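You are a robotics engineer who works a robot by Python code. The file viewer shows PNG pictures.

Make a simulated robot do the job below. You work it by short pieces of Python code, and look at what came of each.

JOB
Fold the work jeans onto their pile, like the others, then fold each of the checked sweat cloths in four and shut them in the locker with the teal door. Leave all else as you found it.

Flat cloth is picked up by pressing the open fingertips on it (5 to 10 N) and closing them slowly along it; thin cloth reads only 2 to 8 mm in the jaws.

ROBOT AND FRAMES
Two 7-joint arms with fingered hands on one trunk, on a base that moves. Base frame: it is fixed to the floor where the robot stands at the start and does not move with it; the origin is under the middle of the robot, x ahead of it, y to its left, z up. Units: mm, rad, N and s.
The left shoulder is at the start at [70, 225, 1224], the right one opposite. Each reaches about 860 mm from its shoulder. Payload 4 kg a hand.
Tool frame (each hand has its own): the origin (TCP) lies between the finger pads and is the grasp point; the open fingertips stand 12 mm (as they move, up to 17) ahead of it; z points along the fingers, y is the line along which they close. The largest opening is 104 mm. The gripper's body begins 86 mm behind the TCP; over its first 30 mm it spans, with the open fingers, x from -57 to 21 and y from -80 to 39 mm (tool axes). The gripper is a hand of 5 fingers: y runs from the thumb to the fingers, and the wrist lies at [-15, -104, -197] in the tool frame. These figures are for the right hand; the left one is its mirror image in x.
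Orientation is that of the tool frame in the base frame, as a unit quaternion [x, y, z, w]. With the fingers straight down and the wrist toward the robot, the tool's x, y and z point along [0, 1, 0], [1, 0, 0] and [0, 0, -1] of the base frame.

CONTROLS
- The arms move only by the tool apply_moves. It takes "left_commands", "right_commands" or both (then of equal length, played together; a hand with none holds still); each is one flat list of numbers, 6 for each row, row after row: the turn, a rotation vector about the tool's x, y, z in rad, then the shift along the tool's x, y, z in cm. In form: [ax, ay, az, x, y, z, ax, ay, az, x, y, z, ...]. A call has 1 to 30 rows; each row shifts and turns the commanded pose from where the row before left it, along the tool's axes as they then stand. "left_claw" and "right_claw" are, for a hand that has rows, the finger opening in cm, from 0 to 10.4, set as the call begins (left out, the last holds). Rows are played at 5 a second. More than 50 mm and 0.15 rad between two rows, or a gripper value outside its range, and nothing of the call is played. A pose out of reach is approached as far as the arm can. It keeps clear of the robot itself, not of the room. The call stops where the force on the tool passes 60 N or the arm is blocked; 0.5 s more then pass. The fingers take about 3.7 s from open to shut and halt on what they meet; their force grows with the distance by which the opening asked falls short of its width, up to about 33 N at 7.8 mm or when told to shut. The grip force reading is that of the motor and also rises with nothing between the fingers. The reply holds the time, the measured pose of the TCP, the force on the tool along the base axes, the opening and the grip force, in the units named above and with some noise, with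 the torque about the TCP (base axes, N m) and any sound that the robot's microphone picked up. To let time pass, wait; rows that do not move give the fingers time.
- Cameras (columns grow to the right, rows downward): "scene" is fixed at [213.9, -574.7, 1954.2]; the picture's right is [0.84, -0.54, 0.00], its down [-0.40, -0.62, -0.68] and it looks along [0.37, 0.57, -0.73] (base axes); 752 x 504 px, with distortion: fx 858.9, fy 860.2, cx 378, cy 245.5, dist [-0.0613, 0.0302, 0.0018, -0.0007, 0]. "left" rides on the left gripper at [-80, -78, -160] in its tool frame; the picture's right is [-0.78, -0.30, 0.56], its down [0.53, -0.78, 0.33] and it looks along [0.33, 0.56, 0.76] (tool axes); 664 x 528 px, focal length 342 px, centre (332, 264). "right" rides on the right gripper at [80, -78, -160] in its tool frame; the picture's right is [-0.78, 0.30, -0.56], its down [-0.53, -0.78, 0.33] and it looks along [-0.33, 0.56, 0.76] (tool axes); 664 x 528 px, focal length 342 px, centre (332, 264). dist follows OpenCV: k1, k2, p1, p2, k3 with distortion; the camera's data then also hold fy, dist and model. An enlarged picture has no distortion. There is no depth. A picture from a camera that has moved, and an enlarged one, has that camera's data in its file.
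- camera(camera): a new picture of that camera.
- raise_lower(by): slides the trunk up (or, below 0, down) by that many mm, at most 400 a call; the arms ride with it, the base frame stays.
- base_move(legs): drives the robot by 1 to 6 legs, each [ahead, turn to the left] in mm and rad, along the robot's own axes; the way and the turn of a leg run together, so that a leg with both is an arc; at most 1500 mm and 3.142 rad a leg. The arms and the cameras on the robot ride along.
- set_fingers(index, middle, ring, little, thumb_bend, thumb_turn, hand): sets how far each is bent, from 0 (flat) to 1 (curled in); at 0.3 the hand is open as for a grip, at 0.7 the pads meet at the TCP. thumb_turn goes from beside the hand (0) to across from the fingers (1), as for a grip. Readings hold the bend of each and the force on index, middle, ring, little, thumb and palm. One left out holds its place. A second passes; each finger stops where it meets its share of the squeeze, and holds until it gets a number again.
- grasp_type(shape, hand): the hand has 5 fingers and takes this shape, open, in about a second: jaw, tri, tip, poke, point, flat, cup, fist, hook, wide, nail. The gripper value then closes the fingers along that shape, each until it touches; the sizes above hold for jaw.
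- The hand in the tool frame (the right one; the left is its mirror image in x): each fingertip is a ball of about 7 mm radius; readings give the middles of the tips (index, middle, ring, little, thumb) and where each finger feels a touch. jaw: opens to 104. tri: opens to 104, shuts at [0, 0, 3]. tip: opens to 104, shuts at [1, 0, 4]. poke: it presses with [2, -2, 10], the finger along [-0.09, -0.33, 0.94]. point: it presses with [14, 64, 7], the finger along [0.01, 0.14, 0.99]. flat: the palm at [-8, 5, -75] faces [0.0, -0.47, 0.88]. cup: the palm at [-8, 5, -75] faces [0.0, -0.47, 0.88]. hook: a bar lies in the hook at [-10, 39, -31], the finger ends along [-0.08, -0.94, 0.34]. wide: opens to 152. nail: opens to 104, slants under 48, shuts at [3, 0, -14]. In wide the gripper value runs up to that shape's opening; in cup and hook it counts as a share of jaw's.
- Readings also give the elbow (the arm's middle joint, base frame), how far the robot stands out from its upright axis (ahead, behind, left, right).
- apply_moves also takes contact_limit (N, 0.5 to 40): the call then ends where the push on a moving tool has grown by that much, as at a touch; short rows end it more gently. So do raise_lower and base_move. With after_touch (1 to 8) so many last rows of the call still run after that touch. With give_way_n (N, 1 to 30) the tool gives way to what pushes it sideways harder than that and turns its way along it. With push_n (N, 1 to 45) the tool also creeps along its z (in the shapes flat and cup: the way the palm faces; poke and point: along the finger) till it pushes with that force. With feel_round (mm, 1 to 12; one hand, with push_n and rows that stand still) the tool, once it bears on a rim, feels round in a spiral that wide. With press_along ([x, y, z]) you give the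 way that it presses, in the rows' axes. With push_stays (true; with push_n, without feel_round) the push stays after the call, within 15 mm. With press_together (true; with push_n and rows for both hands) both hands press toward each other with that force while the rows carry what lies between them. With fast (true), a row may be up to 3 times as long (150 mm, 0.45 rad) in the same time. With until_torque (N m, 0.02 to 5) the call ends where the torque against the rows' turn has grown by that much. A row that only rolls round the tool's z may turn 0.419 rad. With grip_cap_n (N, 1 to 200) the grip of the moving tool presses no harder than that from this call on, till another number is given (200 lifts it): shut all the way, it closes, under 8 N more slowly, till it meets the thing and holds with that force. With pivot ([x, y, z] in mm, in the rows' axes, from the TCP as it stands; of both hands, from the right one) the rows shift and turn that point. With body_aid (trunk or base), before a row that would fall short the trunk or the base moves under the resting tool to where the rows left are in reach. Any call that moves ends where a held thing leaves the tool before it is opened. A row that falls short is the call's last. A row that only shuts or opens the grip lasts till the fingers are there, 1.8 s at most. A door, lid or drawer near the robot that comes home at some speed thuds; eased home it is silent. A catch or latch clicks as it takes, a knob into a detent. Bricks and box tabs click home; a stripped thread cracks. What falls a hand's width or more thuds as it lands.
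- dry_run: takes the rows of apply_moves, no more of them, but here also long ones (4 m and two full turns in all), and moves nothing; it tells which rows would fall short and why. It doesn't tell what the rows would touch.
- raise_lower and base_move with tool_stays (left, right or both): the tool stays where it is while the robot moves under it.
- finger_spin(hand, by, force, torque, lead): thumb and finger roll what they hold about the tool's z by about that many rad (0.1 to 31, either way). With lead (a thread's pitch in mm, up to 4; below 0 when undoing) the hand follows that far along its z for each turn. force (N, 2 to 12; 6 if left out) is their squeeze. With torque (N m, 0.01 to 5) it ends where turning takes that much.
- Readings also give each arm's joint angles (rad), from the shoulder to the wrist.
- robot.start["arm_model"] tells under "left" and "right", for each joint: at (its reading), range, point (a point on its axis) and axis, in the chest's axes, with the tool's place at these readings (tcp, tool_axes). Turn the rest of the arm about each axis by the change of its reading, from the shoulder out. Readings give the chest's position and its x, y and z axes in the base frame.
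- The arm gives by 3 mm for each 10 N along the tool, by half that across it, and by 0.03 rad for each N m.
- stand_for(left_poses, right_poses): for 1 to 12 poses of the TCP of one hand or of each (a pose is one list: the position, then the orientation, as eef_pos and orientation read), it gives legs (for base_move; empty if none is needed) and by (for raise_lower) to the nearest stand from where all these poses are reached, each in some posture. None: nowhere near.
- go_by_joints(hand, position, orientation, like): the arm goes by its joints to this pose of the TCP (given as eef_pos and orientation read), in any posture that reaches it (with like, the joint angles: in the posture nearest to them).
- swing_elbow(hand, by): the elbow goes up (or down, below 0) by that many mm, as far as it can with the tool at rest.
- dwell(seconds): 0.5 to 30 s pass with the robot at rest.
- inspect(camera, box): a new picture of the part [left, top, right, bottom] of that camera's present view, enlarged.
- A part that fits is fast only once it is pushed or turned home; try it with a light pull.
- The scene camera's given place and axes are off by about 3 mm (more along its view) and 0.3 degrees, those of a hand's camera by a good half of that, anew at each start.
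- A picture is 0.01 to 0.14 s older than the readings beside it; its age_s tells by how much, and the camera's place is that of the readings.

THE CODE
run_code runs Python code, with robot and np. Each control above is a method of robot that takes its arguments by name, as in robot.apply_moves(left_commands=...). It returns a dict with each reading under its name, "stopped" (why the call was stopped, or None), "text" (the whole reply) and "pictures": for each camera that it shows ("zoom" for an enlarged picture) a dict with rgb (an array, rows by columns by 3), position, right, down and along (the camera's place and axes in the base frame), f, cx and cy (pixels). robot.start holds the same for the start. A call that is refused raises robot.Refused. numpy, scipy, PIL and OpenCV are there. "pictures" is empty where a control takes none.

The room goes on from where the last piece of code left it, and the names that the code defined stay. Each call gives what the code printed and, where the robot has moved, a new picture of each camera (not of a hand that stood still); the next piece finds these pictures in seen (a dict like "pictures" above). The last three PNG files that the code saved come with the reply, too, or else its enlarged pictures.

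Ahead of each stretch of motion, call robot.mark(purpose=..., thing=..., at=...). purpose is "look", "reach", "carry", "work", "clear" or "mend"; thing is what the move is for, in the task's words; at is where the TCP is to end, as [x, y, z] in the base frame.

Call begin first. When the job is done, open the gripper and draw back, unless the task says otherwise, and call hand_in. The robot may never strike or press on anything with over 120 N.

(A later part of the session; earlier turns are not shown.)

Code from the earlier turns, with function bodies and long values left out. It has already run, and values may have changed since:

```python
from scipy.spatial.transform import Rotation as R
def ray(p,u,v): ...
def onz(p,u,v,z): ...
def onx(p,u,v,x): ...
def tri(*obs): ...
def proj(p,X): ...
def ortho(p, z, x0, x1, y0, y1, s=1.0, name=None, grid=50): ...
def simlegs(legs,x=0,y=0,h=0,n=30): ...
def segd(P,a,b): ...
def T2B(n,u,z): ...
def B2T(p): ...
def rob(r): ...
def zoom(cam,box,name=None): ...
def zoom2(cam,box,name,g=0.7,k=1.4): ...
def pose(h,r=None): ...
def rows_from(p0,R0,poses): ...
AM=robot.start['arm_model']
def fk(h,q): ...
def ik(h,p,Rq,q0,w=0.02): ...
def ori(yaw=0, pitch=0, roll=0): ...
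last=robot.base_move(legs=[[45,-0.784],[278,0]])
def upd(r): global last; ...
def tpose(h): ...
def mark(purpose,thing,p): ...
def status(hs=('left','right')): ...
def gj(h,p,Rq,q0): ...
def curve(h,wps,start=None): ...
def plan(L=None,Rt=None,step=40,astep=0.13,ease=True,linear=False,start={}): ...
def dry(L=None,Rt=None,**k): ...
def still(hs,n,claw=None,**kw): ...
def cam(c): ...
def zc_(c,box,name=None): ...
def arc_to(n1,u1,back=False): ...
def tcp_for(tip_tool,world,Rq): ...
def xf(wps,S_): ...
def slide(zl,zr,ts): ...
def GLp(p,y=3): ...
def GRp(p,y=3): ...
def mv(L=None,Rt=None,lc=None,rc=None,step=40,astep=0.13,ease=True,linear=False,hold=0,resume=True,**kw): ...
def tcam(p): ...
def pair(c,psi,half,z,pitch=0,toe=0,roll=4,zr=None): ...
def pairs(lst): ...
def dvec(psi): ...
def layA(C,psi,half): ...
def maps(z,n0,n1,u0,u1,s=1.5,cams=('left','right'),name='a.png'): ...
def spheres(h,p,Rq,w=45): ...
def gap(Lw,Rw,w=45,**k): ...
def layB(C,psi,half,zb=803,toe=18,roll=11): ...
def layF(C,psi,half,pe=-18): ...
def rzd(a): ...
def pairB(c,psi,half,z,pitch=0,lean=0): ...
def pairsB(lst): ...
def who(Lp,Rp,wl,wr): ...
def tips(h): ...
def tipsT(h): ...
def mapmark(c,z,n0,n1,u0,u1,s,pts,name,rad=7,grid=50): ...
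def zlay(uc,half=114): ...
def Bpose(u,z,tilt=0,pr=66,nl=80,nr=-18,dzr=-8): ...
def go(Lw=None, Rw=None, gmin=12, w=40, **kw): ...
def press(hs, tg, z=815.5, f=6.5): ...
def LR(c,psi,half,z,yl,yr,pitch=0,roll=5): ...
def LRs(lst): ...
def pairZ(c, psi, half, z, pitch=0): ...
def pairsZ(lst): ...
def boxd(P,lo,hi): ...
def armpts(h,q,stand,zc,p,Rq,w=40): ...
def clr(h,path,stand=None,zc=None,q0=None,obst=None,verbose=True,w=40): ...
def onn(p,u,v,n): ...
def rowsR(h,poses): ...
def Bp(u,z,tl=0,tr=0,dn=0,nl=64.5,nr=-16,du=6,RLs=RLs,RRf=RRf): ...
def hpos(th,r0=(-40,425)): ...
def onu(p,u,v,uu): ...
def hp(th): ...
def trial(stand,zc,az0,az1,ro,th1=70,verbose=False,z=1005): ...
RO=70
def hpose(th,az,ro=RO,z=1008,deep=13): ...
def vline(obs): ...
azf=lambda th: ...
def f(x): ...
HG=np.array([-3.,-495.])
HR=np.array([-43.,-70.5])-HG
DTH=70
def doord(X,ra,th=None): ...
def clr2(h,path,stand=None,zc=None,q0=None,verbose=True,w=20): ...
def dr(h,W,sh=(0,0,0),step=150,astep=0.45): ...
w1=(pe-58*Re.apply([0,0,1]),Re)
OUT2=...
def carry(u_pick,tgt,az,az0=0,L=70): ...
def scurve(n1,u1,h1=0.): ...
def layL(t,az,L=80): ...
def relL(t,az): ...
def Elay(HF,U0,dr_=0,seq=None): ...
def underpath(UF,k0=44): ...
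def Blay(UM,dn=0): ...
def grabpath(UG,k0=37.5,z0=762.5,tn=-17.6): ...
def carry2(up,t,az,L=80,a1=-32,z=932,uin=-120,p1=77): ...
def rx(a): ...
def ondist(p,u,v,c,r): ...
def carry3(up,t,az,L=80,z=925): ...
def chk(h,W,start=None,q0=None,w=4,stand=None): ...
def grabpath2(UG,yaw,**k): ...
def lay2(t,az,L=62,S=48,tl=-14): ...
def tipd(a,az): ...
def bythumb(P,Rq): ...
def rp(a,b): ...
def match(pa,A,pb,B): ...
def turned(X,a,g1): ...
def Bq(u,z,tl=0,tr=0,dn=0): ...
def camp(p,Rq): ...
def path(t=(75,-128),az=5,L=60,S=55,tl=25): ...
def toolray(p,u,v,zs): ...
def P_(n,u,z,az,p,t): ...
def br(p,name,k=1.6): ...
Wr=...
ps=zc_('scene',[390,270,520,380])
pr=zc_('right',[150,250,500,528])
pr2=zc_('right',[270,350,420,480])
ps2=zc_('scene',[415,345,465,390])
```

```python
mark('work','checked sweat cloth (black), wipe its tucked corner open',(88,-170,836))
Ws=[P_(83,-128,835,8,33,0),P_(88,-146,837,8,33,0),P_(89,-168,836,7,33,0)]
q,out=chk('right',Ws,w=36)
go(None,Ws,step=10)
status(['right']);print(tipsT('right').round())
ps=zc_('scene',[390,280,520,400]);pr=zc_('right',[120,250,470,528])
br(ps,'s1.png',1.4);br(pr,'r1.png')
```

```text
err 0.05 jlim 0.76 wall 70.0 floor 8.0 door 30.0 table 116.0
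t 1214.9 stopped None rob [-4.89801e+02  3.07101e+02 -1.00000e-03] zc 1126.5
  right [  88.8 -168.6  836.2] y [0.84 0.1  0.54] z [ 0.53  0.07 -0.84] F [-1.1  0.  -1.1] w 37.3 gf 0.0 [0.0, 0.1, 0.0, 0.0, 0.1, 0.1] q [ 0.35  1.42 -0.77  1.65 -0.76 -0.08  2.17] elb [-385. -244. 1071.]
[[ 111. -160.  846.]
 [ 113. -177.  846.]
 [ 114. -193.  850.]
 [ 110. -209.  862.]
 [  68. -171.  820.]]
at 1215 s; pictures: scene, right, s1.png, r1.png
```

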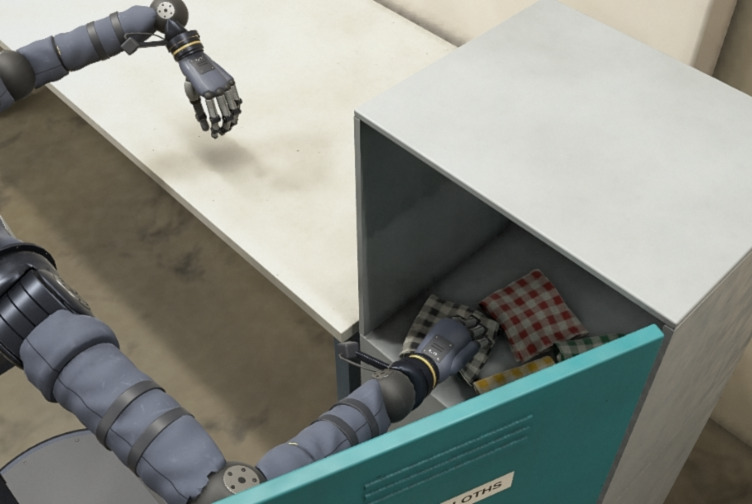

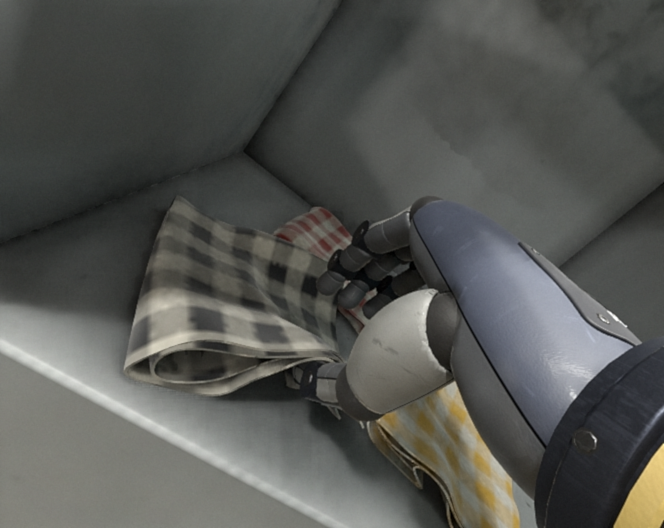

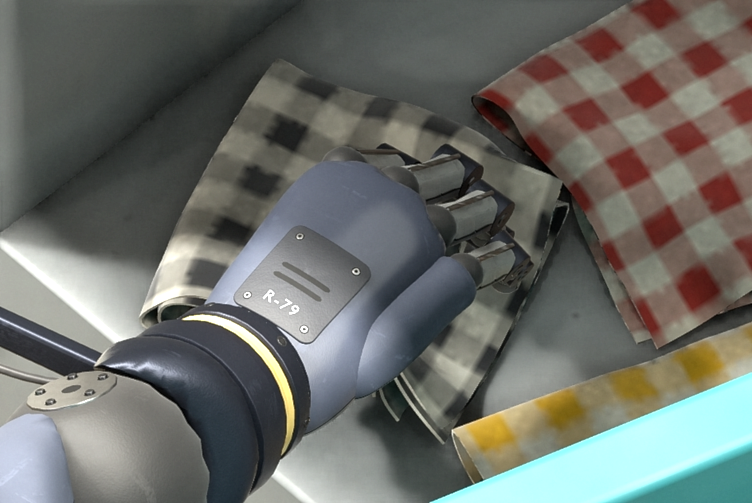

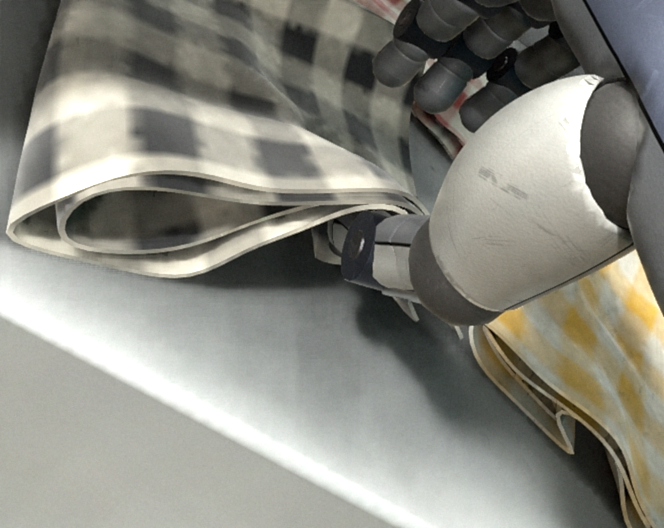

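```python
pr2=zc_('right',[265,335,405,455]);br(pr2,'r2.png',2.0)
ps2=zc_('scene',[435,320,515,400]);br(ps2,'s2.png',1.5)
for nm,uv in dict(NL=(8,232),kink=(185,276),hang=(316,258),hang2=(340,266),c3=(415,320),c2=(462,337)).items():
    print(nm,[onz(pr,*uv,z).round() for z in (802,808,814)])
for nm,uv in dict(FRup=(562,181),FRlow=(570,203),FL=(280,61),NL=(142,315),c3=(398,420),c1=(445,442)).items():
    print(nm,[onz(ps,*uv,z).round() for z in (802,812,822)])
```

```text
NL [array([  31., -100.,  802.]), array([  26., -100.,  808.]), array([  22., -101.,  814.])]
kink [array([  44., -138.,  802.]), array([  39., -136.,  808.]), array([  33., -135.,  814.])]
hang [array([  73., -171.,  802.]), array([  67., -168.,  808.]), array([  60., -165.,  814.])]
hang2 [array([  76., -179.,  802.]), array([  69., -176.,  808.]), array([  62., -172.,  814.])]
c3 [array([  74., -208.,  802.]), array([  67., -203.,  808.]), array([  60., -199.,  814.])]
c2 [array([  78., -227.,  802.]), array([  71., -222.,  808.]), array([  64., -216.,  814.])]
FRup [array([ 207., -164.,  802.]), array([ 200., -168.,  812.]), array([ 194., -172.,  822.])]
FRlow [array([ 201., -173.,  802.]), array([ 194., -177.,  812.]), array([ 188., -182.,  822.])]
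FL [array([170., -42., 802.]), array([163., -47., 812.]), array([157., -53., 822.])]
NL [array([ 38., -93., 802.]), array([ 33., -98., 812.]), array([  28., -103.,  822.])]
c3 [array([  75., -196.,  802.]), array([  69., -200.,  812.]), array([  64., -204.,  822.])]
c1 [array([  80., -215.,  802.]), array([  75., -218.,  812.]), array([  69., -222.,  822.])]
at 1215 s; pictures: r2.png, s2.png
```

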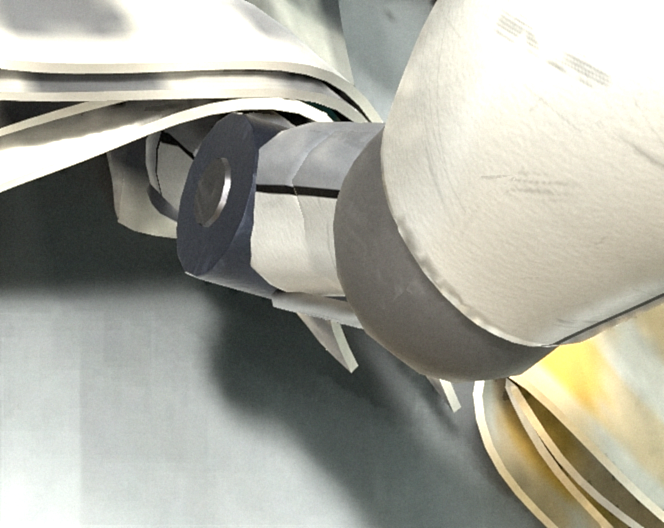

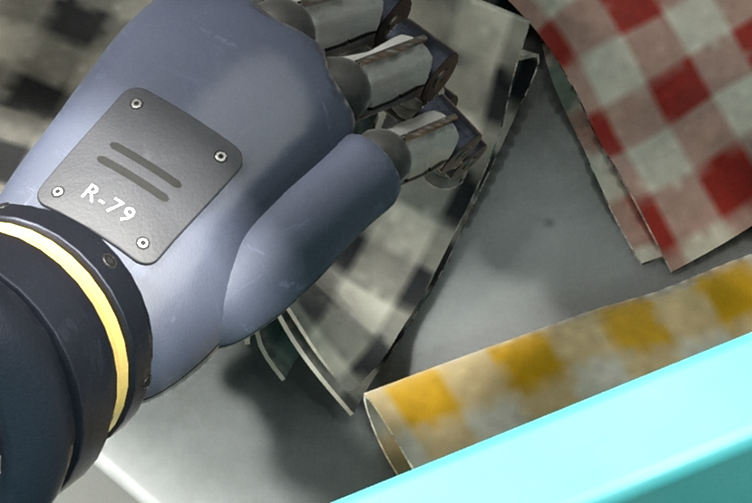

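```python
mark('clear','checked sweat cloth (black)',(44,-146,834))
Ws=[P_(90,-156,833,7,33,0),P_(88,-144,829.5,7,33,0)]
go(None,Ws,step=9)
status(['right']);print(tipsT('right').round())
ps=zc_('scene',[390,280,520,400]);pr=zc_('right',[120,250,470,528])
br(ps,'s1.png',1.4);br(pr,'r1.png')
pr2=zc_('right',[265,345,425,475]);br(pr2,'r2.png',2.0)
```

```text
t 1216.2 stopped None rob [-4.89821e+02  3.07003e+02 -1.00000e-03] zc 1126.5
  right [  87.9 -143.6  829.1] y [0.83 0.1  0.55] z [ 0.55  0.07 -0.84] F [-0.1 -0.4 -2.7] w 37.3 gf 0.0 [0.1, 0.0, 0.0, 0.0, 0.1, 0.0] q [ 0.42  1.4  -0.88  1.71 -0.68 -0.17  2.08] elb [-379. -243. 1068.]
[[ 110. -135.  840.]
 [ 112. -152.  839.]
 [ 113. -168.  843.]
 [ 109. -185.  855.]
 [  68. -146.  812.]]
at 1216 s; pictures: scene, right, s1.png, r1.png, r2.png
```

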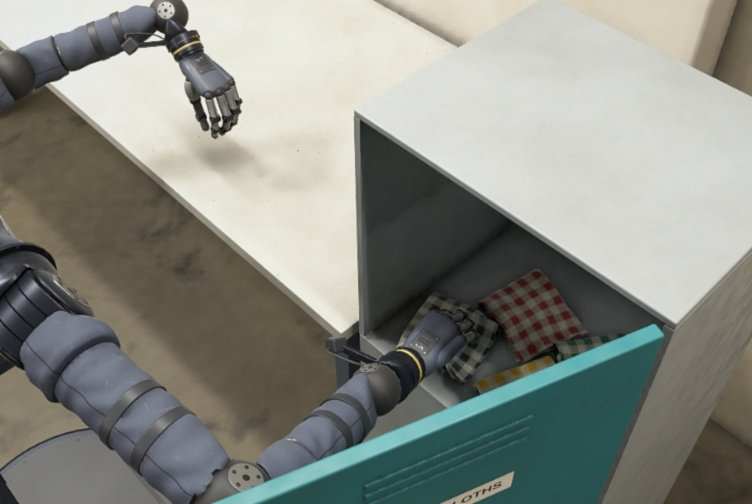

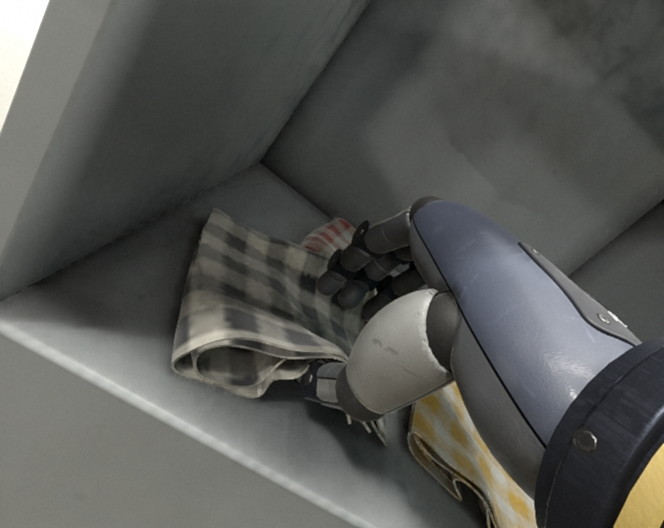

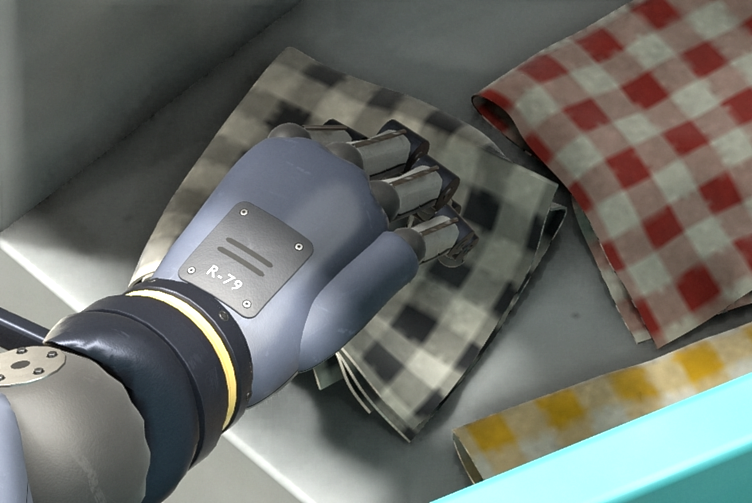

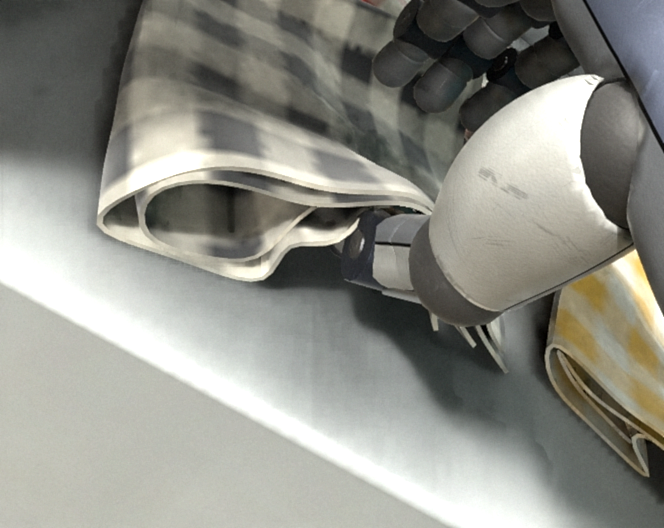

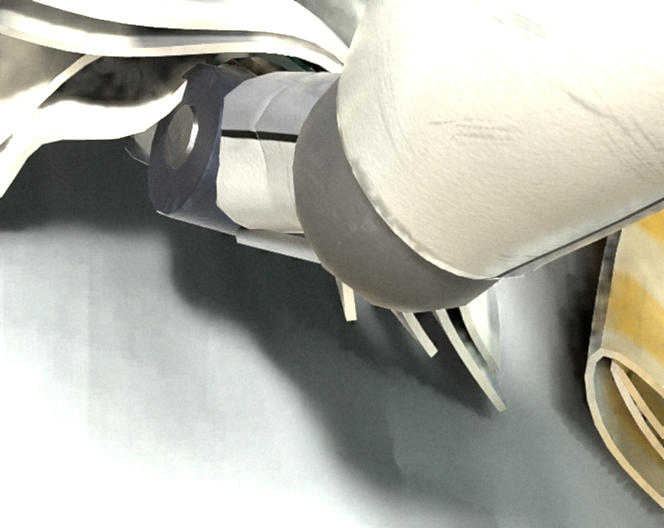

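```python
Ws=[P_(72,-146,829,7,33,0),P_(52,-148,830.5,7,33,0),P_(30,-150,838,4,35,0),P_(5,-152,868,-4,42,0)]
q,out=chk('right',Ws,w=38)
go(None,Ws,step=11)
status(['right'])
ps=zc_('scene',[385,270,525,400]);pr=cam('right')
br(ps,'s1.png',1.4);br(pr,'r1.png',1.3)
```

```text
err 0.06 jlim 0.46 wall 89.0 floor 2.0 door 15.0 table 134.0
t 1218.7 stopped None rob [-4.89801e+02  3.07101e+02 -1.00000e-03] zc 1127.3
  right [   5.  -152.   869.2] y [ 0.74 -0.05  0.67] z [ 0.67 -0.05 -0.74] F [ 0.2 -0.1 -1.1] w 37.3 gf 0.1 [0.0, 0.0, 0.0, 0.1, 0.0, 0.0] q [ 0.2   1.7  -0.96  2.06 -0.9  -0.74  2.46] elb [-414. -250. 1155.]
at 1219 s; pictures: scene, right, s1.png, r1.png
```

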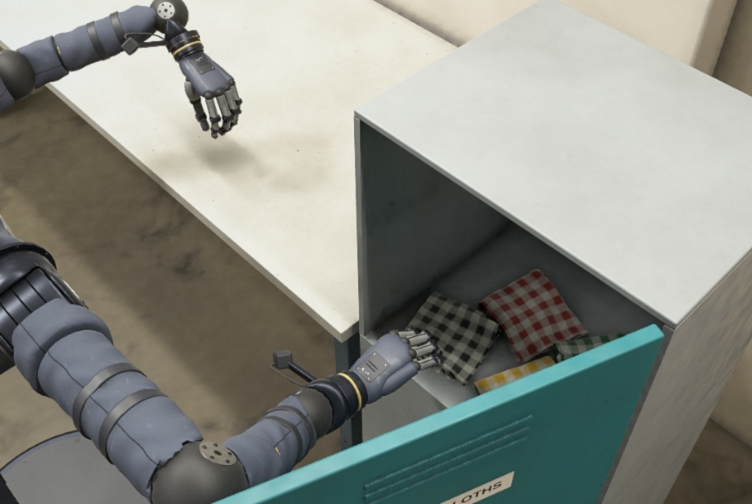

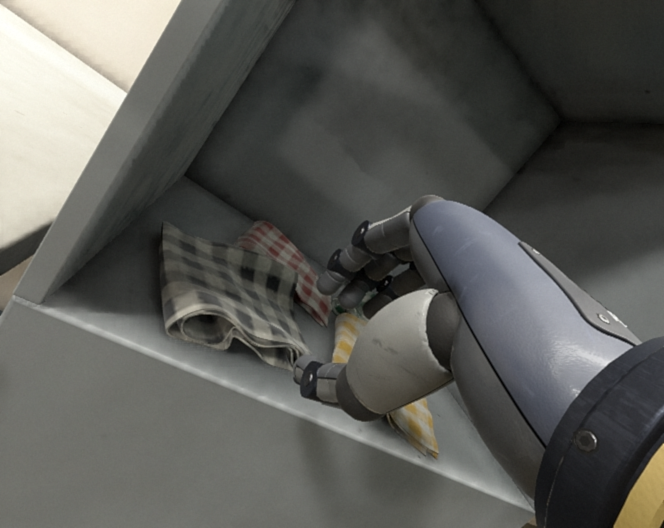

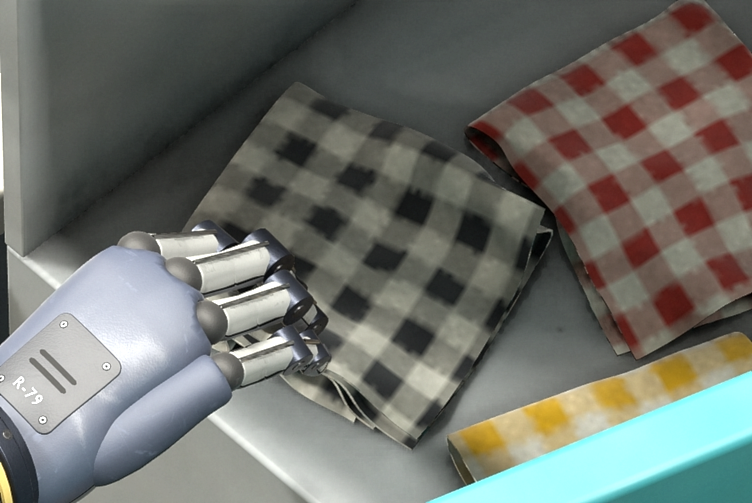

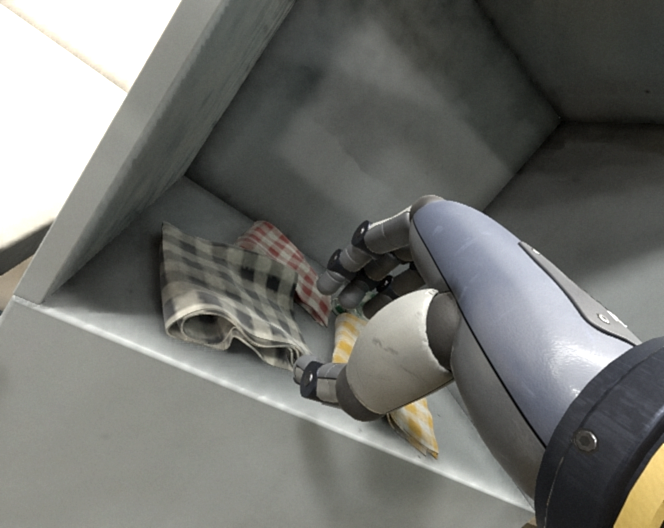

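```python
pr2=zc_('right',[140,270,340,400]);br(pr2,'r2.png',1.7)
for nm,uv in dict(FRup=(545,209),FRlow=(552,232),FL=(298,82),c4=(352,422),c3=(375,428),c1=(413,447)).items():
    print(nm,[onz(ps,*uv,z).round() for z in (802,812)])
for nm,uv in dict(NL=(166,333),kink=(225,350),bot=(270,365),sill1=(150,347),sill2=(300,402),yelNR=(437,459)).items():
    print(nm,[onz(pr,*uv,z).round() for z in (801,806,812)])
```

```text
FRup [array([ 204., -164.,  802.]), array([ 198., -168.,  812.])]
FRlow [array([ 197., -174.,  802.]), array([ 191., -178.,  812.])]
FL [array([179., -40., 802.]), array([172., -45., 812.])]
c4 [array([  63., -181.,  802.]), array([  58., -186.,  812.])]
c3 [array([  68., -190.,  802.]), array([  62., -194.,  812.])]
c1 [array([  72., -207.,  802.]), array([  67., -211.,  812.])]
NL [array([ 40., -88., 801.]), array([ 33., -87., 806.]), array([ 24., -86., 812.])]
kink [array([  49., -128.,  801.]), array([  42., -126.,  806.]), array([  33., -123.,  812.])]
bot [array([  56., -166.,  801.]), array([  48., -162.,  806.]), array([  39., -157.,  812.])]
sill1 [array([ 22., -83., 801.]), array([ 16., -82., 806.]), array([  8., -81., 812.])]
sill2 [array([  30., -190.,  801.]), array([  24., -185.,  806.]), array([  15., -179.,  812.])]
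yelNR [array([  33., -344.,  801.]), array([  26., -334.,  806.]), array([  18., -321.,  812.])]
at 1219 s; pictures: r2.png
```

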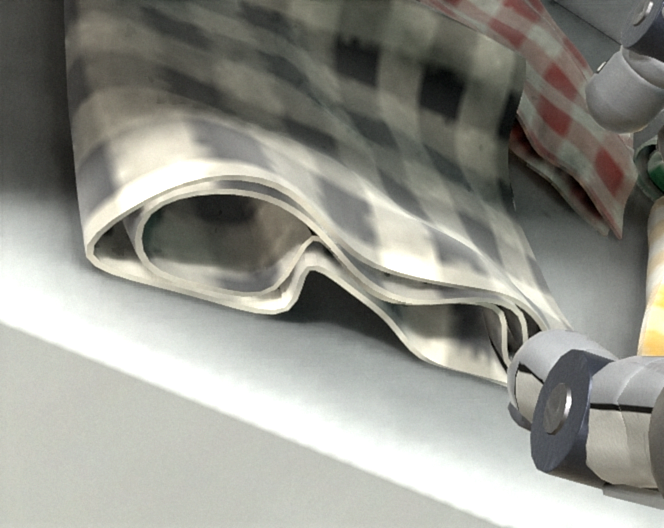

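```python
def onv(p,u,v,A,B):
    o,d=ray(p,u,v);A=np.array(A,float);B=np.array(B,float);e=(B-A)/np.linalg.norm(B-A);nn=np.array([-e[1],e[0]])
    t=((A-o[:2])@nn)/(d[:2]@nn);X=o+t*d;return (X[:2]-A)@e,X[2]
for nm,uv in dict(NL=(87,252),bot1=(150,285),bot2=(280,313),top=(230,177),top2=(290,195),innertop=(230,192),kinktop=(315,238),kinkbot=(312,268),mid=(380,272),bot3=(420,355),rtop=(490,290),rtop2=(520,305),bot4=(505,385)).items():
    print(nm,np.round(onv(pr2,*uv,(39,-88),(62,-182)),1))
```

```text
NL [-3.000e-01  8.028e+02]
bot1 [ 13.7 799.5]
bot2 [ 40.9 801.5]
top [ 13.9 827.6]
top2 [ 26.3 828.3]
innertop [ 15.7 824.6]
kinktop [ 36.7 821. ]
kinkbot [ 40.4 814.1]
mid [ 54.4 818.2]
bot3 [ 77.2 800.8]
rtop [ 81.1 822.6]
rtop2 [ 91.  821.4]
bot4 [103.7 799.1]
at 1219 s; pictures: none, as the robot has not moved
```

```python
pr3=zc_('right',[360,390,520,520]);br(pr3,'r3.png',1.3)
pp=cam('right')
im=ortho(pp,801,-30,260,-490,-20,1.6,'o.png')
```

```text
at 1219 s; pictures: r3.png, o.png
```

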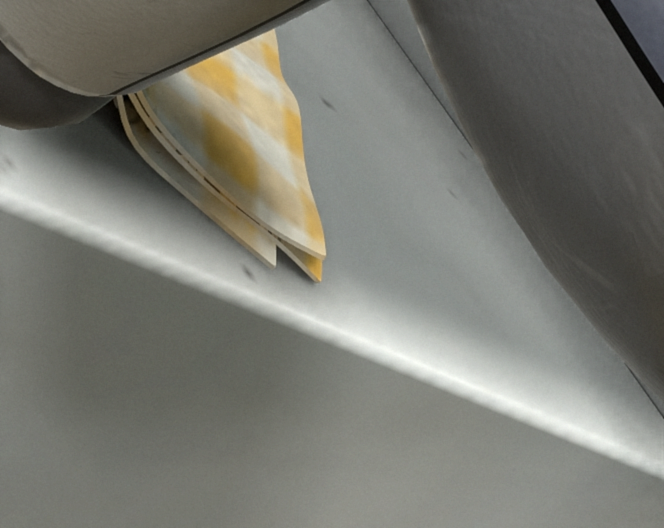

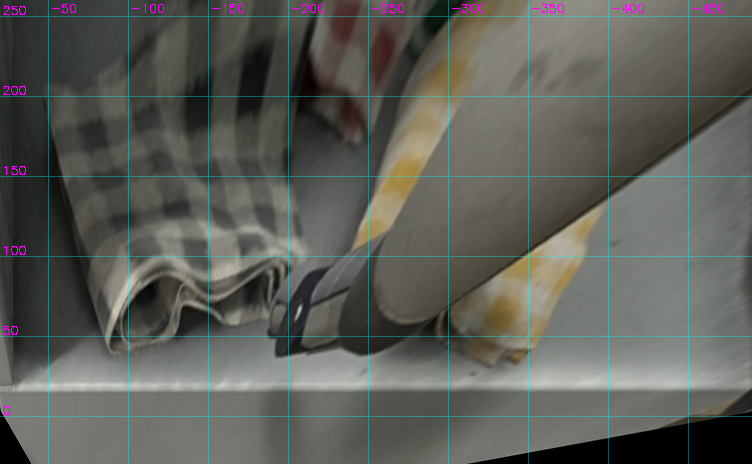

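```python
print('HG',HG,'HR',HR,'RO',RO,[ (th,hp(th).round()) for th in (0,20,40,60,70)])
for nm in ['OUT2','OUT','w1']:
    if nm in globals():
        v=globals()[nm]
        try:
            if nm=='w1': print(nm,np.round(v[0]),v[1].apply([0,0,1]).round(2),v[1].apply([0,1,0]).round(2))
            else:
                for p,q in v: print(nm,np.round(p),'z',q.apply([0,0,1]).round(2),'y',q.apply([0,1,0]).round(2))
        except Exception as e: print(nm,e)
print({k:v for k,v in last.items() if 'stands' in k or 'out' in k})
print(last['text'][-900:])
```

```text
HG [  -3. -495.] HR [-40.  424.5] RO 70 [(0, array([-43., -70.])), (20, array([-186., -110.])), (40, array([-307., -196.])), (60, array([-391., -317.])), (70, array([-416., -387.]))]
OUT2 [-502 -372 1008] z [ 0.92  0.23 -0.31] y [ 0.24 -0.97  0.  ]
OUT2 [-492 -280  985] z [ 0.95  0.17 -0.28] y [ 0.17 -0.98  0.  ]
OUT2 [-352 -175  940] z [ 0.96  0.07 -0.28] y [ 0.07 -1.    0.  ]
OUT2 [-190  -35  918] z [ 0.95 -0.07 -0.31] y [-0.01 -0.98  0.18]
OUT2 [-185  170  870] z [ 0.94 -0.02 -0.35] y [ 0.25 -0.66  0.71]
OUT2 [-245  340  815] z [ 0.92  0.   -0.39] y [ 0.39 -0.16  0.91]
OUT2 [-368  440  790] z [ 0.91  0.   -0.41] y [0.41 0.   0.91]
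OUT [-457. -402. 1022.] z [ 0.91  0.25 -0.34] y [ 0.27 -0.96  0.01]
OUT [-497 -375 1010] z [ 0.92  0.23 -0.31] y [ 0.24 -0.97  0.  ]
OUT [-487 -290  985] z [ 0.95  0.17 -0.28] y [ 0.17 -0.98  0.  ]
OUT [-350 -190  945] z [ 0.96  0.07 -0.28] y [ 0.07 -1.    0.  ]
OUT [-190  -40  920] z [ 0.95 -0.07 -0.31] y [-0.01 -0.98  0.18]
OUT [-185  170  870] z [ 0.94 -0.02 -0.35] y [ 0.25 -0.66  0.71]
OUT [-240  340  815] z [ 0.92  0.   -0.39] y [ 0.39 -0.16  0.91]
w1 [-457. -402. 1022.] [ 0.91  0.25 -0.34] [ 0.27 -0.96  0.01]
{"right joints allow a turn about the tool's z of": [2.443, -2.618], 'stands out': [660.0, 270.0, 490.0, 620.0]}
os: [674.9, 41.7, 869.2]
right_orientation: [0.62, 0.698, 0.267, 0.238]
right_wrist_force: [0.2, -0.1, -1.1]
right_wrist_torque: [0.11, 0.17, -0.14]
right_grip_width: 37.3
right_finger_force: 0.1
right_shape: jaw
right_bend: [0.56, 0.56, 0.56, 0.56, 0.55, 1.0]
right_finger forces: [0.0, 0.0, 0.0, 0.1, 0.0, 0.0]
right_fingertips: [[5.8, 25.1, 4.0], [-11.2, 24.8, 4.7], [-27.7, 26.3, 0.2], [-43.2, 27.5, -12.7], [-0.1, -26.3, 3.0]]
right_joint angles: [0.197, 1.698, -0.955, 2.063, -0.901, -0.744, 2.463]
right_elbow: [282.0, -134.0, 1155.0]
right joints allow a turn about the tool's z of: [2.443, -2.618]
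trunk travel left (down, up): [-621.0, 319.0]
robot x, y, heading: [101.6, 398.0, 0.191]
stands out: [660.0, 270.0, 490.0, 620.0]
chest position: [103.8, 396.6, 1127.3]
chest axes: [[0.9823, 0.1873, -0.0002], [-0.1873, 0.9823, 0.0001], [0.0002, 0.0, 1.0]]
stops so far: 1, the hardest at 112 N
at 1219 s; pictures: none, as the robot has not moved
```

```python
WA=[((-32,-130,892),tipd(-12,-8)*ori(-8,58,0)),((-55,-85,912),R.from_rotvec(np.radians(-48)*np.array([0.94,0,-0.33]))*ori(0,71,0))]
print([ (q.apply([0,0,1]).round(2),q.apply([0,1,0]).round(2)) for p,q in WA])
o=plan(None,WA,step=25);qA,out=clr2('right',o['right'][1],w=30)
def evalstand(sn,su=307):
    global DTH
    st=np.array([sn,su,0.]);d=np.array([sn+490,su-307,0])
    s0=(np.array(WA[-1][0])+d,WA[-1][1])
    Wp=[((-375,-180,945),OUT2[2][1]),OUT2[1],OUT2[0],w1,hpose(70,16)]
    o=plan(None,Wp,step=30,start={'right':s0})
    DTH=70
    q,out=clr2('right',o['right'][1],verbose=False,w=30,q0=qA,stand=st)
    print(sn,su,'approach err',out[:,0].max().round(1),'jlim',out[:,1].min().round(2),'door',out[:-4,4].min().round(),q.round(2))
    E=[]
    for th in range(70,-1,-5):
        q,e=clr2('right',[hpose(th,azf(th))],verbose=False,w=20,q0=q,stand=st)
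        E.append((th,e[0,0],e[0,1]))
    E=np.array(E);print('   arc err',E[:,1].max().round(1),'jlim',E[:,2].min().round(2),q.round(2))
print(DTH)
for sn in (-640,-670,-700,-730,-760): evalstand(sn)
evalstand(-701,388)
```

```text
[(array([ 0.82, -0.23, -0.52]), array([0.55, 0.1 , 0.83])), (array([ 0.94,  0.  , -0.33]), array([0.22, 0.74, 0.64]))]
[  -3. -148.  874.] 0.0 0.0 [ 0.19  1.7  -0.98  2.09 -0.94 -0.83  2.45] elb [-415. -247. 1156.] wall 95 floor 56 door 15 table 148
[ -18. -140.  883.] 0.0 0.0 [ 0.16  1.7  -1.03  2.15 -1.03 -1.01  2.39] elb [-414. -247. 1155.] wall 88 floor 71 door 15 table 146
[ -30. -132.  890.] 0.0 0.0 [ 0.13  1.67 -1.06  2.17 -1.11 -1.16  2.32] elb [-413. -248. 1145.] wall 85 floor 82 door 15 table 145
[ -36. -125.  895.] 0.0 0.0 [ 0.12  1.68 -1.08  2.17 -1.22 -1.19  2.29] elb [-413. -248. 1146.] wall 81 floor 89 door 15 table 144
[ -42. -117.  900.] 0.0 0.0 [ 0.1   1.7  -1.09  2.15 -1.34 -1.19  2.3 ] elb [-414. -247. 1154.] wall 78 floor 96 door 15 table 144
[ -47. -110.  904.] 0.0 0.0 [ 0.08  1.73 -1.1   2.14 -1.46 -1.17  2.3 ] elb [-414. -247. 1162.] wall 74 floor 102 door 16 table 143
[ -51. -103.  908.] 0.0 0.0 [ 0.07  1.75 -1.1   2.12 -1.57 -1.16  2.3 ] elb [-415. -246. 1170.] wall 71 floor 107 door 16 table 141
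[-53. -95. 910.] 0.0 0.0 [ 0.06  1.77 -1.09  2.1  -1.68 -1.14  2.3 ] elb [-414. -245. 1176.] wall 68 floor 110 door 17 table 138
[-55. -88. 912.] 0.0 0.0 [ 0.06  1.78 -1.07  2.07 -1.79 -1.11  2.31] elb [-414. -244. 1180.] wall 67 floor 112 door 18 table 135
[-55. -85. 912.] 0.0 0.0 [ 0.05  1.79 -1.06  2.06 -1.84 -1.1   2.31] elb [-414. -244. 1182.] wall 66 floor 113 door 18 table 133
70
-640 307 approach err 130.7 jlim 0.03 door 32.0 [ 0.56  2.34 -1.81  1.81  1.48  0.88  1.83]
   arc err 47.5 jlim 0.03 [ 0.53  0.49 -0.36  1.98  2.57  1.72 -0.85]
-670 307 approach err 105.3 jlim 0.03 door 32.0 [ 0.6   2.32 -1.73  1.82  1.5   0.77  1.79]
   arc err 29.7 jlim 0.03 [ 0.59  0.45 -0.37  1.86  2.57  1.66 -0.84]
-700 307 approach err 77.9 jlim 0.03 door 32.0 [ 0.69  2.29 -1.67  1.82  1.52  0.64  1.75]
   arc err 36.6 jlim 0.03 [ 0.66  0.43 -0.4   1.73  2.58  1.62 -0.81]
-730 307 approach err 61.6 jlim 0.03 door 32.0 [ 0.85  2.25 -1.64  1.81  1.51  0.46  1.69]
   arc err 31.9 jlim 0.03 [ 0.68  0.25 -0.24  1.6   2.43  1.46 -0.92]
-760 307 approach err 34.6 jlim 0.03 door 32.0 [ 1.24  2.21 -1.7   1.79  1.35  0.16  1.68]
   arc err 113.6 jlim 0.03 [-0.96  2.54  0.03  1.57  2.83  0.78  1.33]
-701 388 approach err 35.9 jlim 0.03 door 32.0 [ 0.81  2.15 -1.69  1.46  1.14  0.61  2.14]
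   arc err 94.9 jlim 0.03 [-0.78  2.54 -0.24  1.72  2.83  0.76  1.44]
at 1219 s; pictures: none, as the robot has not moved
```

```python
rg=np.array(AM['right']['range']);rng=np.random.default_rng(0)
def sols(pq,st,zc=1127,th=70,N=60,w=20):
    global DTH
    Rs=R.from_euler('z',st[2]);p,Rq=pq;out=[]
    for i in range(N):
        q0=rg[:,0]+(rg[:,1]-rg[:,0])*rng.random(7)
        q,e,er=ik('right',Rs.inv().apply(np.array(p,float)-[st[0],st[1],zc]),Rs.inv()*Rq,q0,w=0.002)
        if e<1 and er<0.01:
            X,ra,el=armpts('right',q,st,zc,p,Rq,w)
            out.append((el[2],q,np.minimum(q-rg[:,0],rg[:,1]-q).min(),el,doord(X[:14],ra[:14],th)))
    out.sort(key=lambda v:v[0]);return out
def show(S,k=10):
    for v in S[::max(1,len(S)//k)]: print('  ',v[1].round(2),'m',round(v[2],2),'elb',v[3].round(),'door',round(v[4]))
for st in [(-701,388,0),(-700,307,0),(-760,307,0)]:
    for th in (70,35,0):
        print(st,th);show(sols(hpose(th,azf(th)),st,th=th),6)
```

```text
(-701, 388, 0) 70
   [ 0.03  0.73  1.53  1.46  1.09 -1.41  0.5 ] m 0.6 elb [-622.  -72.  894.] door 119
   [ 0.35  0.73  1.6   1.46  0.83 -1.61  0.35] m 0.39 elb [-551.  -71.  908.] door 112
   [-0.9   0.82  1.37  1.46  1.84 -0.71  0.58] m 0.25 elb [-794.  -91.  992.] door 119
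   [ 1.42  2.21 -1.78  1.46  0.17  0.37  2.78] m 0.23 elb [-811. -113. 1150.] door 119
   [2.   0.91 1.79 1.46 2.4  1.66 2.36] m 0.34 elb [-460. -110. 1202.] door 80
   [ 2.49  0.97  1.74  1.46 -1.07 -1.42 -0.97] m 0.47 elb [-525. -120. 1261.] door 101
   [2.94 1.   1.66 1.46 1.82 1.18 2.07] m 0.03 elb [-597. -126. 1285.] door 118
(-701, 388, 0) 35
   [ 0.17  0.18  0.93  2.3   0.27 -1.28  1.17] m 0.21 elb [-566.   89.  812.] door 140
   [ 0.03  0.28  0.87  2.3   0.29 -1.23  1.35] m 0.21 elb [-609.   56.  815.] door 140
   [-0.12  0.41  0.82  2.3   0.29 -1.17  1.55] m 0.21 elb [-653.   18.  831.] door 140
   [-0.32  0.58  0.79  2.3   0.27 -1.1   1.83] m 0.21 elb [-703.  -30.  868.] door 140
   [ 1.85  2.06 -2.02  2.3   0.07 -0.95  2.8 ] m 0.2 elb [-761. -137. 1080.] door 140
   [ 0.94  2.   -1.4   2.3  -0.08 -0.95 -2.97] m 0.03 elb [-725. -146. 1199.] door 140
   [ 2.94  0.77  2.34  2.3  -0.26 -1.09 -2.09] m 0.03 elb [-572.  -77. 1346.] door 140
(-701, 388, 0) 0
   [ 0.59  0.12  0.16  1.69 -0.74 -1.21  1.92] m 0.52 elb [-432.  120.  867.] door 148
   [ 0.71 -0.22  0.51  1.69 -0.92 -0.92  1.63] m 0.18 elb [-407.  225.  893.] door 148
   [ 0.69  0.71 -0.48  1.69  2.83  1.53 -0.66] m 0.03 elb [-453.  -45.  941.] door 148
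   [ 1.69  0.98 -1.94  1.69 -2.83  1.53  0.07] m 0.03 elb [-433. -101. 1143.] door 148
   [ 2.06  0.8  -2.52  1.69  0.54 -1.4  -2.79] m 0.05 elb [-412.  -65. 1225.] door 148
   [ 2.   -0.37  2.42  1.69  0.98 -0.4  -1.65] m 0.03 elb [-341.  270. 1244.] door 148
   [-0.95  2.54  0.33  1.69 -2.45  1.27  0.55] m 0.03 elb [-396.  -20. 1271.] door 148
(-700, 307, 0) 70
   [-0.09  0.54  1.51  1.82  1.14 -1.38  0.7 ] m 0.62 elb [-655. -104.  855.] door 119
   [-0.44  0.56  1.44  1.82 -1.81  1.09 -2.33] m 0.67 elb [-741. -111.  883.] door 119
   [-1.12  0.67  1.36  1.82  1.76 -0.49  0.83] m 0.03 elb [-851. -138. 1016.] door 119
   [ 1.5   2.39 -1.78  1.82 -0.11  0.17  2.97] m 0.03 elb [-857. -158. 1139.] door 119
   [1.93 0.74 1.79 1.82 2.46 1.86 2.27] m 0.15 elb [-412. -154. 1204.] door 47
   [-0.86  2.35 -1.38  1.82 -0.91 -1.66 -1.07] m 0.21 elb [-463. -166. 1267.] door 62
   [2.94 0.86 1.66 1.82 1.91 1.24 1.85] m 0.03 elb [-588. -180. 1324.] door 114
(-700, 307, 0) 35
(-700, 307, 0) 0
   [ 0.58 -0.04  0.06  1.73  2.21  1.27 -1.18] m 0.36 elb [-432.   95.  863.] door 148
   [ 0.66 -0.37  0.39  1.73  2.02  0.96 -1.39] m 0.03 elb [-425.  195.  893.] door 148
   [ 0.83  0.65 -0.73  1.73 -0.31 -1.74  2.59] m 0.27 elb [-421. -108.  955.] door 148
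   [ 1.25  0.84 -1.35  1.73  0.07 -1.78  2.97] m 0.03 elb [-406. -150. 1057.] door 148
   [ 1.76  0.79 -2.05  1.73 -2.71  1.69  0.2 ] m 0.15 elb [-388. -140. 1165.] door 148
   [-1.1   2.54  0.64  1.73  0.68 -1.53 -2.69] m 0.03 elb [-376.  -96. 1240.] door 148
   [-1.1   2.54  0.64  1.73 -2.46  1.53  0.46] m 0.03 elb [-376.  -96. 1240.] door 148
(-760, 307, 0) 70
   [ 0.11  0.53  1.37  1.8  -2.18  1.39 -2.45] m 0.55 elb [-655. -103.  855.] door 119
   [ 0.65  0.47  1.52  1.8   0.58 -1.74  0.33] m 0.26 elb [-517.  -86.  901.] door 103
   [ 2.37  2.4  -1.89  1.79  1.39 -0.67  1.03] m 0.16 elb [-847. -154.  957.] door 119
   [ 1.9   2.3  -1.85  1.8  -1.54  0.3  -2.05] m 0.27 elb [-883. -177. 1056.] door 119
   [ 1.48  2.23 -1.76  1.8  -0.06  0.04  2.97] m 0.03 elb [-877. -190. 1141.] door 119
   [ 0.36  2.21 -1.43  1.79  1.77  0.7   1.66] m 0.35 elb [-752. -195. 1297.] door 119
(-760, 307, 0) 35
   [ 0.13  0.19  0.53  2.35 -0.08 -1.28  1.5 ] m 0.16 elb [-631.   10.  810.] door 140
   [ 0.32 -0.08  0.69  2.35 -0.08 -1.25  1.13] m 0.16 elb [-572.   96.  819.] door 140
   [ 0.64 -0.37  0.98  2.35 -0.08 -1.21  0.65] m 0.03 elb [-493.  186.  883.] door 140
   [ 2.33  1.75 -2.54  2.35  0.03 -1.32  2.92] m 0.03 elb [-714. -245. 1082.] door 140
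   [ 2.15  1.72 -2.38  2.35  0.03 -1.31  2.97] m 0.03 elb [-711. -246. 1096.] door 140
   [ 1.91 -0.37  2.16  2.35  0.01 -1.16 -0.7 ] m 0.03 elb [-391.  186. 1220.] door 140
   [ 2.22 -0.1   2.44  2.35  0.05 -1.17 -1.17] m 0.12 elb [-418.  101. 1314.] door 140
(-760, 307, 0) 0
   [ 0.73  0.07 -0.06  1.46  2.27  1.29 -1.  ] m 0.47 elb [-456.   59.  895.] door 148
   [ 0.75  0.21 -0.23  1.46 -0.74 -1.39  2.25] m 0.61 elb [-455.   17.  904.] door 148
   [ 0.93  0.53 -0.72  1.46  2.79  1.59 -0.57] m 0.07 elb [-448.  -73.  964.] door 148
   [ 1.56  0.71 -1.78  1.46 -2.83  1.61  0.01] m 0.03 elb [-427. -118. 1121.] door 148
   [ 1.76  0.65 -2.09  1.46  0.49 -1.54 -2.97] m 0.03 elb [-420. -104. 1168.] door 148
   [ 1.81  0.62 -2.18  1.46 -2.6   1.51  0.22] m 0.27 elb [-418.  -97. 1182.] door 148
at 1219 s; pictures: none, as the robot has not moved
```

```python
def after(leg,st=None):
    n,u,h=rob(last) if st is None else st
    L_,t=leg;ch=L_*np.sinc(t/2/np.pi)
    return np.array([n+ch*np.cos(h+t/2),u+ch*np.sin(h+t/2),h+t])
def carry(pq,s0,s1):
    Ra=R.from_euler('z',s0[2]);Rb=R.from_euler('z',s1[2])
    loc=Ra.inv().apply(np.array(pq[0],float)-[s0[0],s0[1],0]);return Rb.apply(loc)+[s1[0],s1[1],0],Rb*Ra.inv()*pq[1]
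s0=rob(last);leg=[-225,np.radians(-18)];s1=after(leg);print(s1)
for th in (70,50,35,20,0):
    S=[v for v in sols(hpose(th,azf(th)),s1,th=th,N=40) if v[1][5]<0 and v[0]<960];print(th);show(S,3)
def rolled(az,pitch,ro): 
    Rq=ori(az,pitch,0);return R.from_rotvec(np.radians(ro)*Rq.apply([0,0,1]))*Rq
for ro in (30,60,85):
    A=((-45,-85,905),rolled(8,70,ro));print('A',ro,A[1].apply([0,1,0]).round(2))
    show([v for v in sols(A,s0,N=50) if v[1][5]<0 and v[0]<1000],4)
```

```text
[-7.11083874e+02  3.42372264e+02 -3.15145483e-01]
70
   [ 0.34  0.52  0.94  1.67  0.95 -1.32  0.67] m 0.69 elb [-672.  -95.  869.] door 119
   [ 0.45  0.45  1.01  1.67  0.85 -1.42  0.59] m 0.58 elb [-635.  -87.  872.] door 119
   [ 0.46  0.45  1.01  1.67  0.85 -1.43  0.58] m 0.58 elb [-633.  -87.  872.] door 119
   [-0.07  0.81  0.78  1.67  1.24 -0.92  0.9 ] m 0.84 elb [-793. -129.  909.] door 119
   [ 0.85  0.28  1.26  1.67  0.48 -1.69  0.25] m 0.31 elb [-522.  -71.  926.] door 106
50
   [ 0.52 -0.06  0.89  2.17  0.37 -1.44  0.69] m 0.34 elb [-548.   56.  846.] door 131
   [-0.17  0.8   0.46  2.17  0.48 -0.91  1.8 ] m 0.34 elb [-809. -118.  905.] door 131
   [-0.31  0.98  0.46  2.17  0.42 -0.82  2.04] m 0.34 elb [-836. -146.  952.] door 131
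35
   [ 0.27  0.11  0.26  2.23 -0.05 -1.23  1.42] m 0.28 elb [-627.   35.  817.] door 140
   [ 0.23  0.29  0.16  2.23 -0.04 -1.24  1.63] m 0.28 elb [-659.  -15.  825.] door 140
   [ 0.49 -0.37  0.59  2.23 -0.08 -1.19  0.83] m 0.03 elb [-528.  161.  860.] door 140
   [ 0.22  0.81 -0.13  2.23  0.01 -1.25  2.21] m 0.28 elb [-722. -141.  908.] door 140
20
   [ 0.43 -0.18  0.06  2.   -0.56 -1.14  1.55] m 0.22 elb [-550.  114.  840.] door 148
   [ 0.44 -0.26  0.12  2.   -0.58 -1.09  1.46] m 0.14 elb [-543.  139.  846.] door 148
   [ 0.48  0.29 -0.28  2.   -0.41 -1.37  2.01] m 0.51 elb [-585.  -28.  854.] door 148
   [ 0.52  0.39 -0.37  2.   -0.37 -1.42  2.11] m 0.51 elb [-590.  -57.  868.] door 148
0
   [ 0.78 -0.18 -0.18  1.32 -0.91 -1.17  2.13] m 0.23 elb [-465.   90.  911.] door 148
   [ 0.83 -0.02 -0.4   1.32 -0.74 -1.3   2.26] m 0.38 elb [-467.   41.  918.] door 148
   [ 0.86  0.05 -0.5   1.32 -0.66 -1.35  2.32] m 0.45 elb [-467.   20.  926.] door 148
A 30 [ 0.36 -0.45  0.81]
   [-0.03 -0.37  0.97  2.18  1.43 -0.86 -0.88] m 0.03 elb [-418.  186.  813.] door 236
   [-0.56  0.3   0.41  2.18 -2.35 -0.07 -2.97] m 0.03 elb [-572.  -22.  852.] door 214
   [-0.65  0.52  0.31  2.18 -1.67 -0.31  2.74] m 0.26 elb [-578.  -86.  890.] door 180
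   [-0.73  0.75  0.21  2.18 -1.54 -0.56  2.72] m 0.28 elb [-565. -146.  936.] door 139
   [ 1.14 -0.37  2.17  2.18  0.92 -1.94 -1.31] m 0.03 elb [-140.  186.  986.] door 236
A 60 [ 0.29 -0.83  0.47]
   [-0.37 -0.11  0.52  2.33  0.32 -0.38  0.75] m 0.19 elb [-521.  109.  814.] door 280
   [-0.44  0.04  0.43  2.33 -0.09 -0.36  1.25] m 0.19 elb [-545.   60.  822.] door 274
   [-0.46  0.07  0.41  2.33 -0.17 -0.37  1.35] m 0.19 elb [-549.   50.  824.] door 270
   [-0.55  0.32  0.3   2.33 -0.64 -0.48  1.97] m 0.19 elb [-567.  -26.  851.] door 233
A 85 [ 0.17 -0.98  0.08]
   [-0.3  -0.12  0.46  2.43 -0.06 -0.77  1.37] m 0.09 elb [-499.  112.  807.] door 304
   [-0.15 -0.35  0.62  2.43  0.15 -0.78  0.96] m 0.05 elb [-452.  184.  814.] door 304
   [-0.47  0.36  0.24  2.43 -0.39 -0.9   2.08] m 0.09 elb [-542.  -39.  844.] door 229
   [-0.5   0.47  0.21  2.43 -0.44 -0.94  2.22] m 0.09 elb [-542.  -70.  860.] door 204
   [-0.56  0.89  0.05  2.43 -0.54 -1.16  2.68] m 0.09 elb [-514. -175.  942.] door 99
at 1219 s; pictures: none, as the robot has not moved
```

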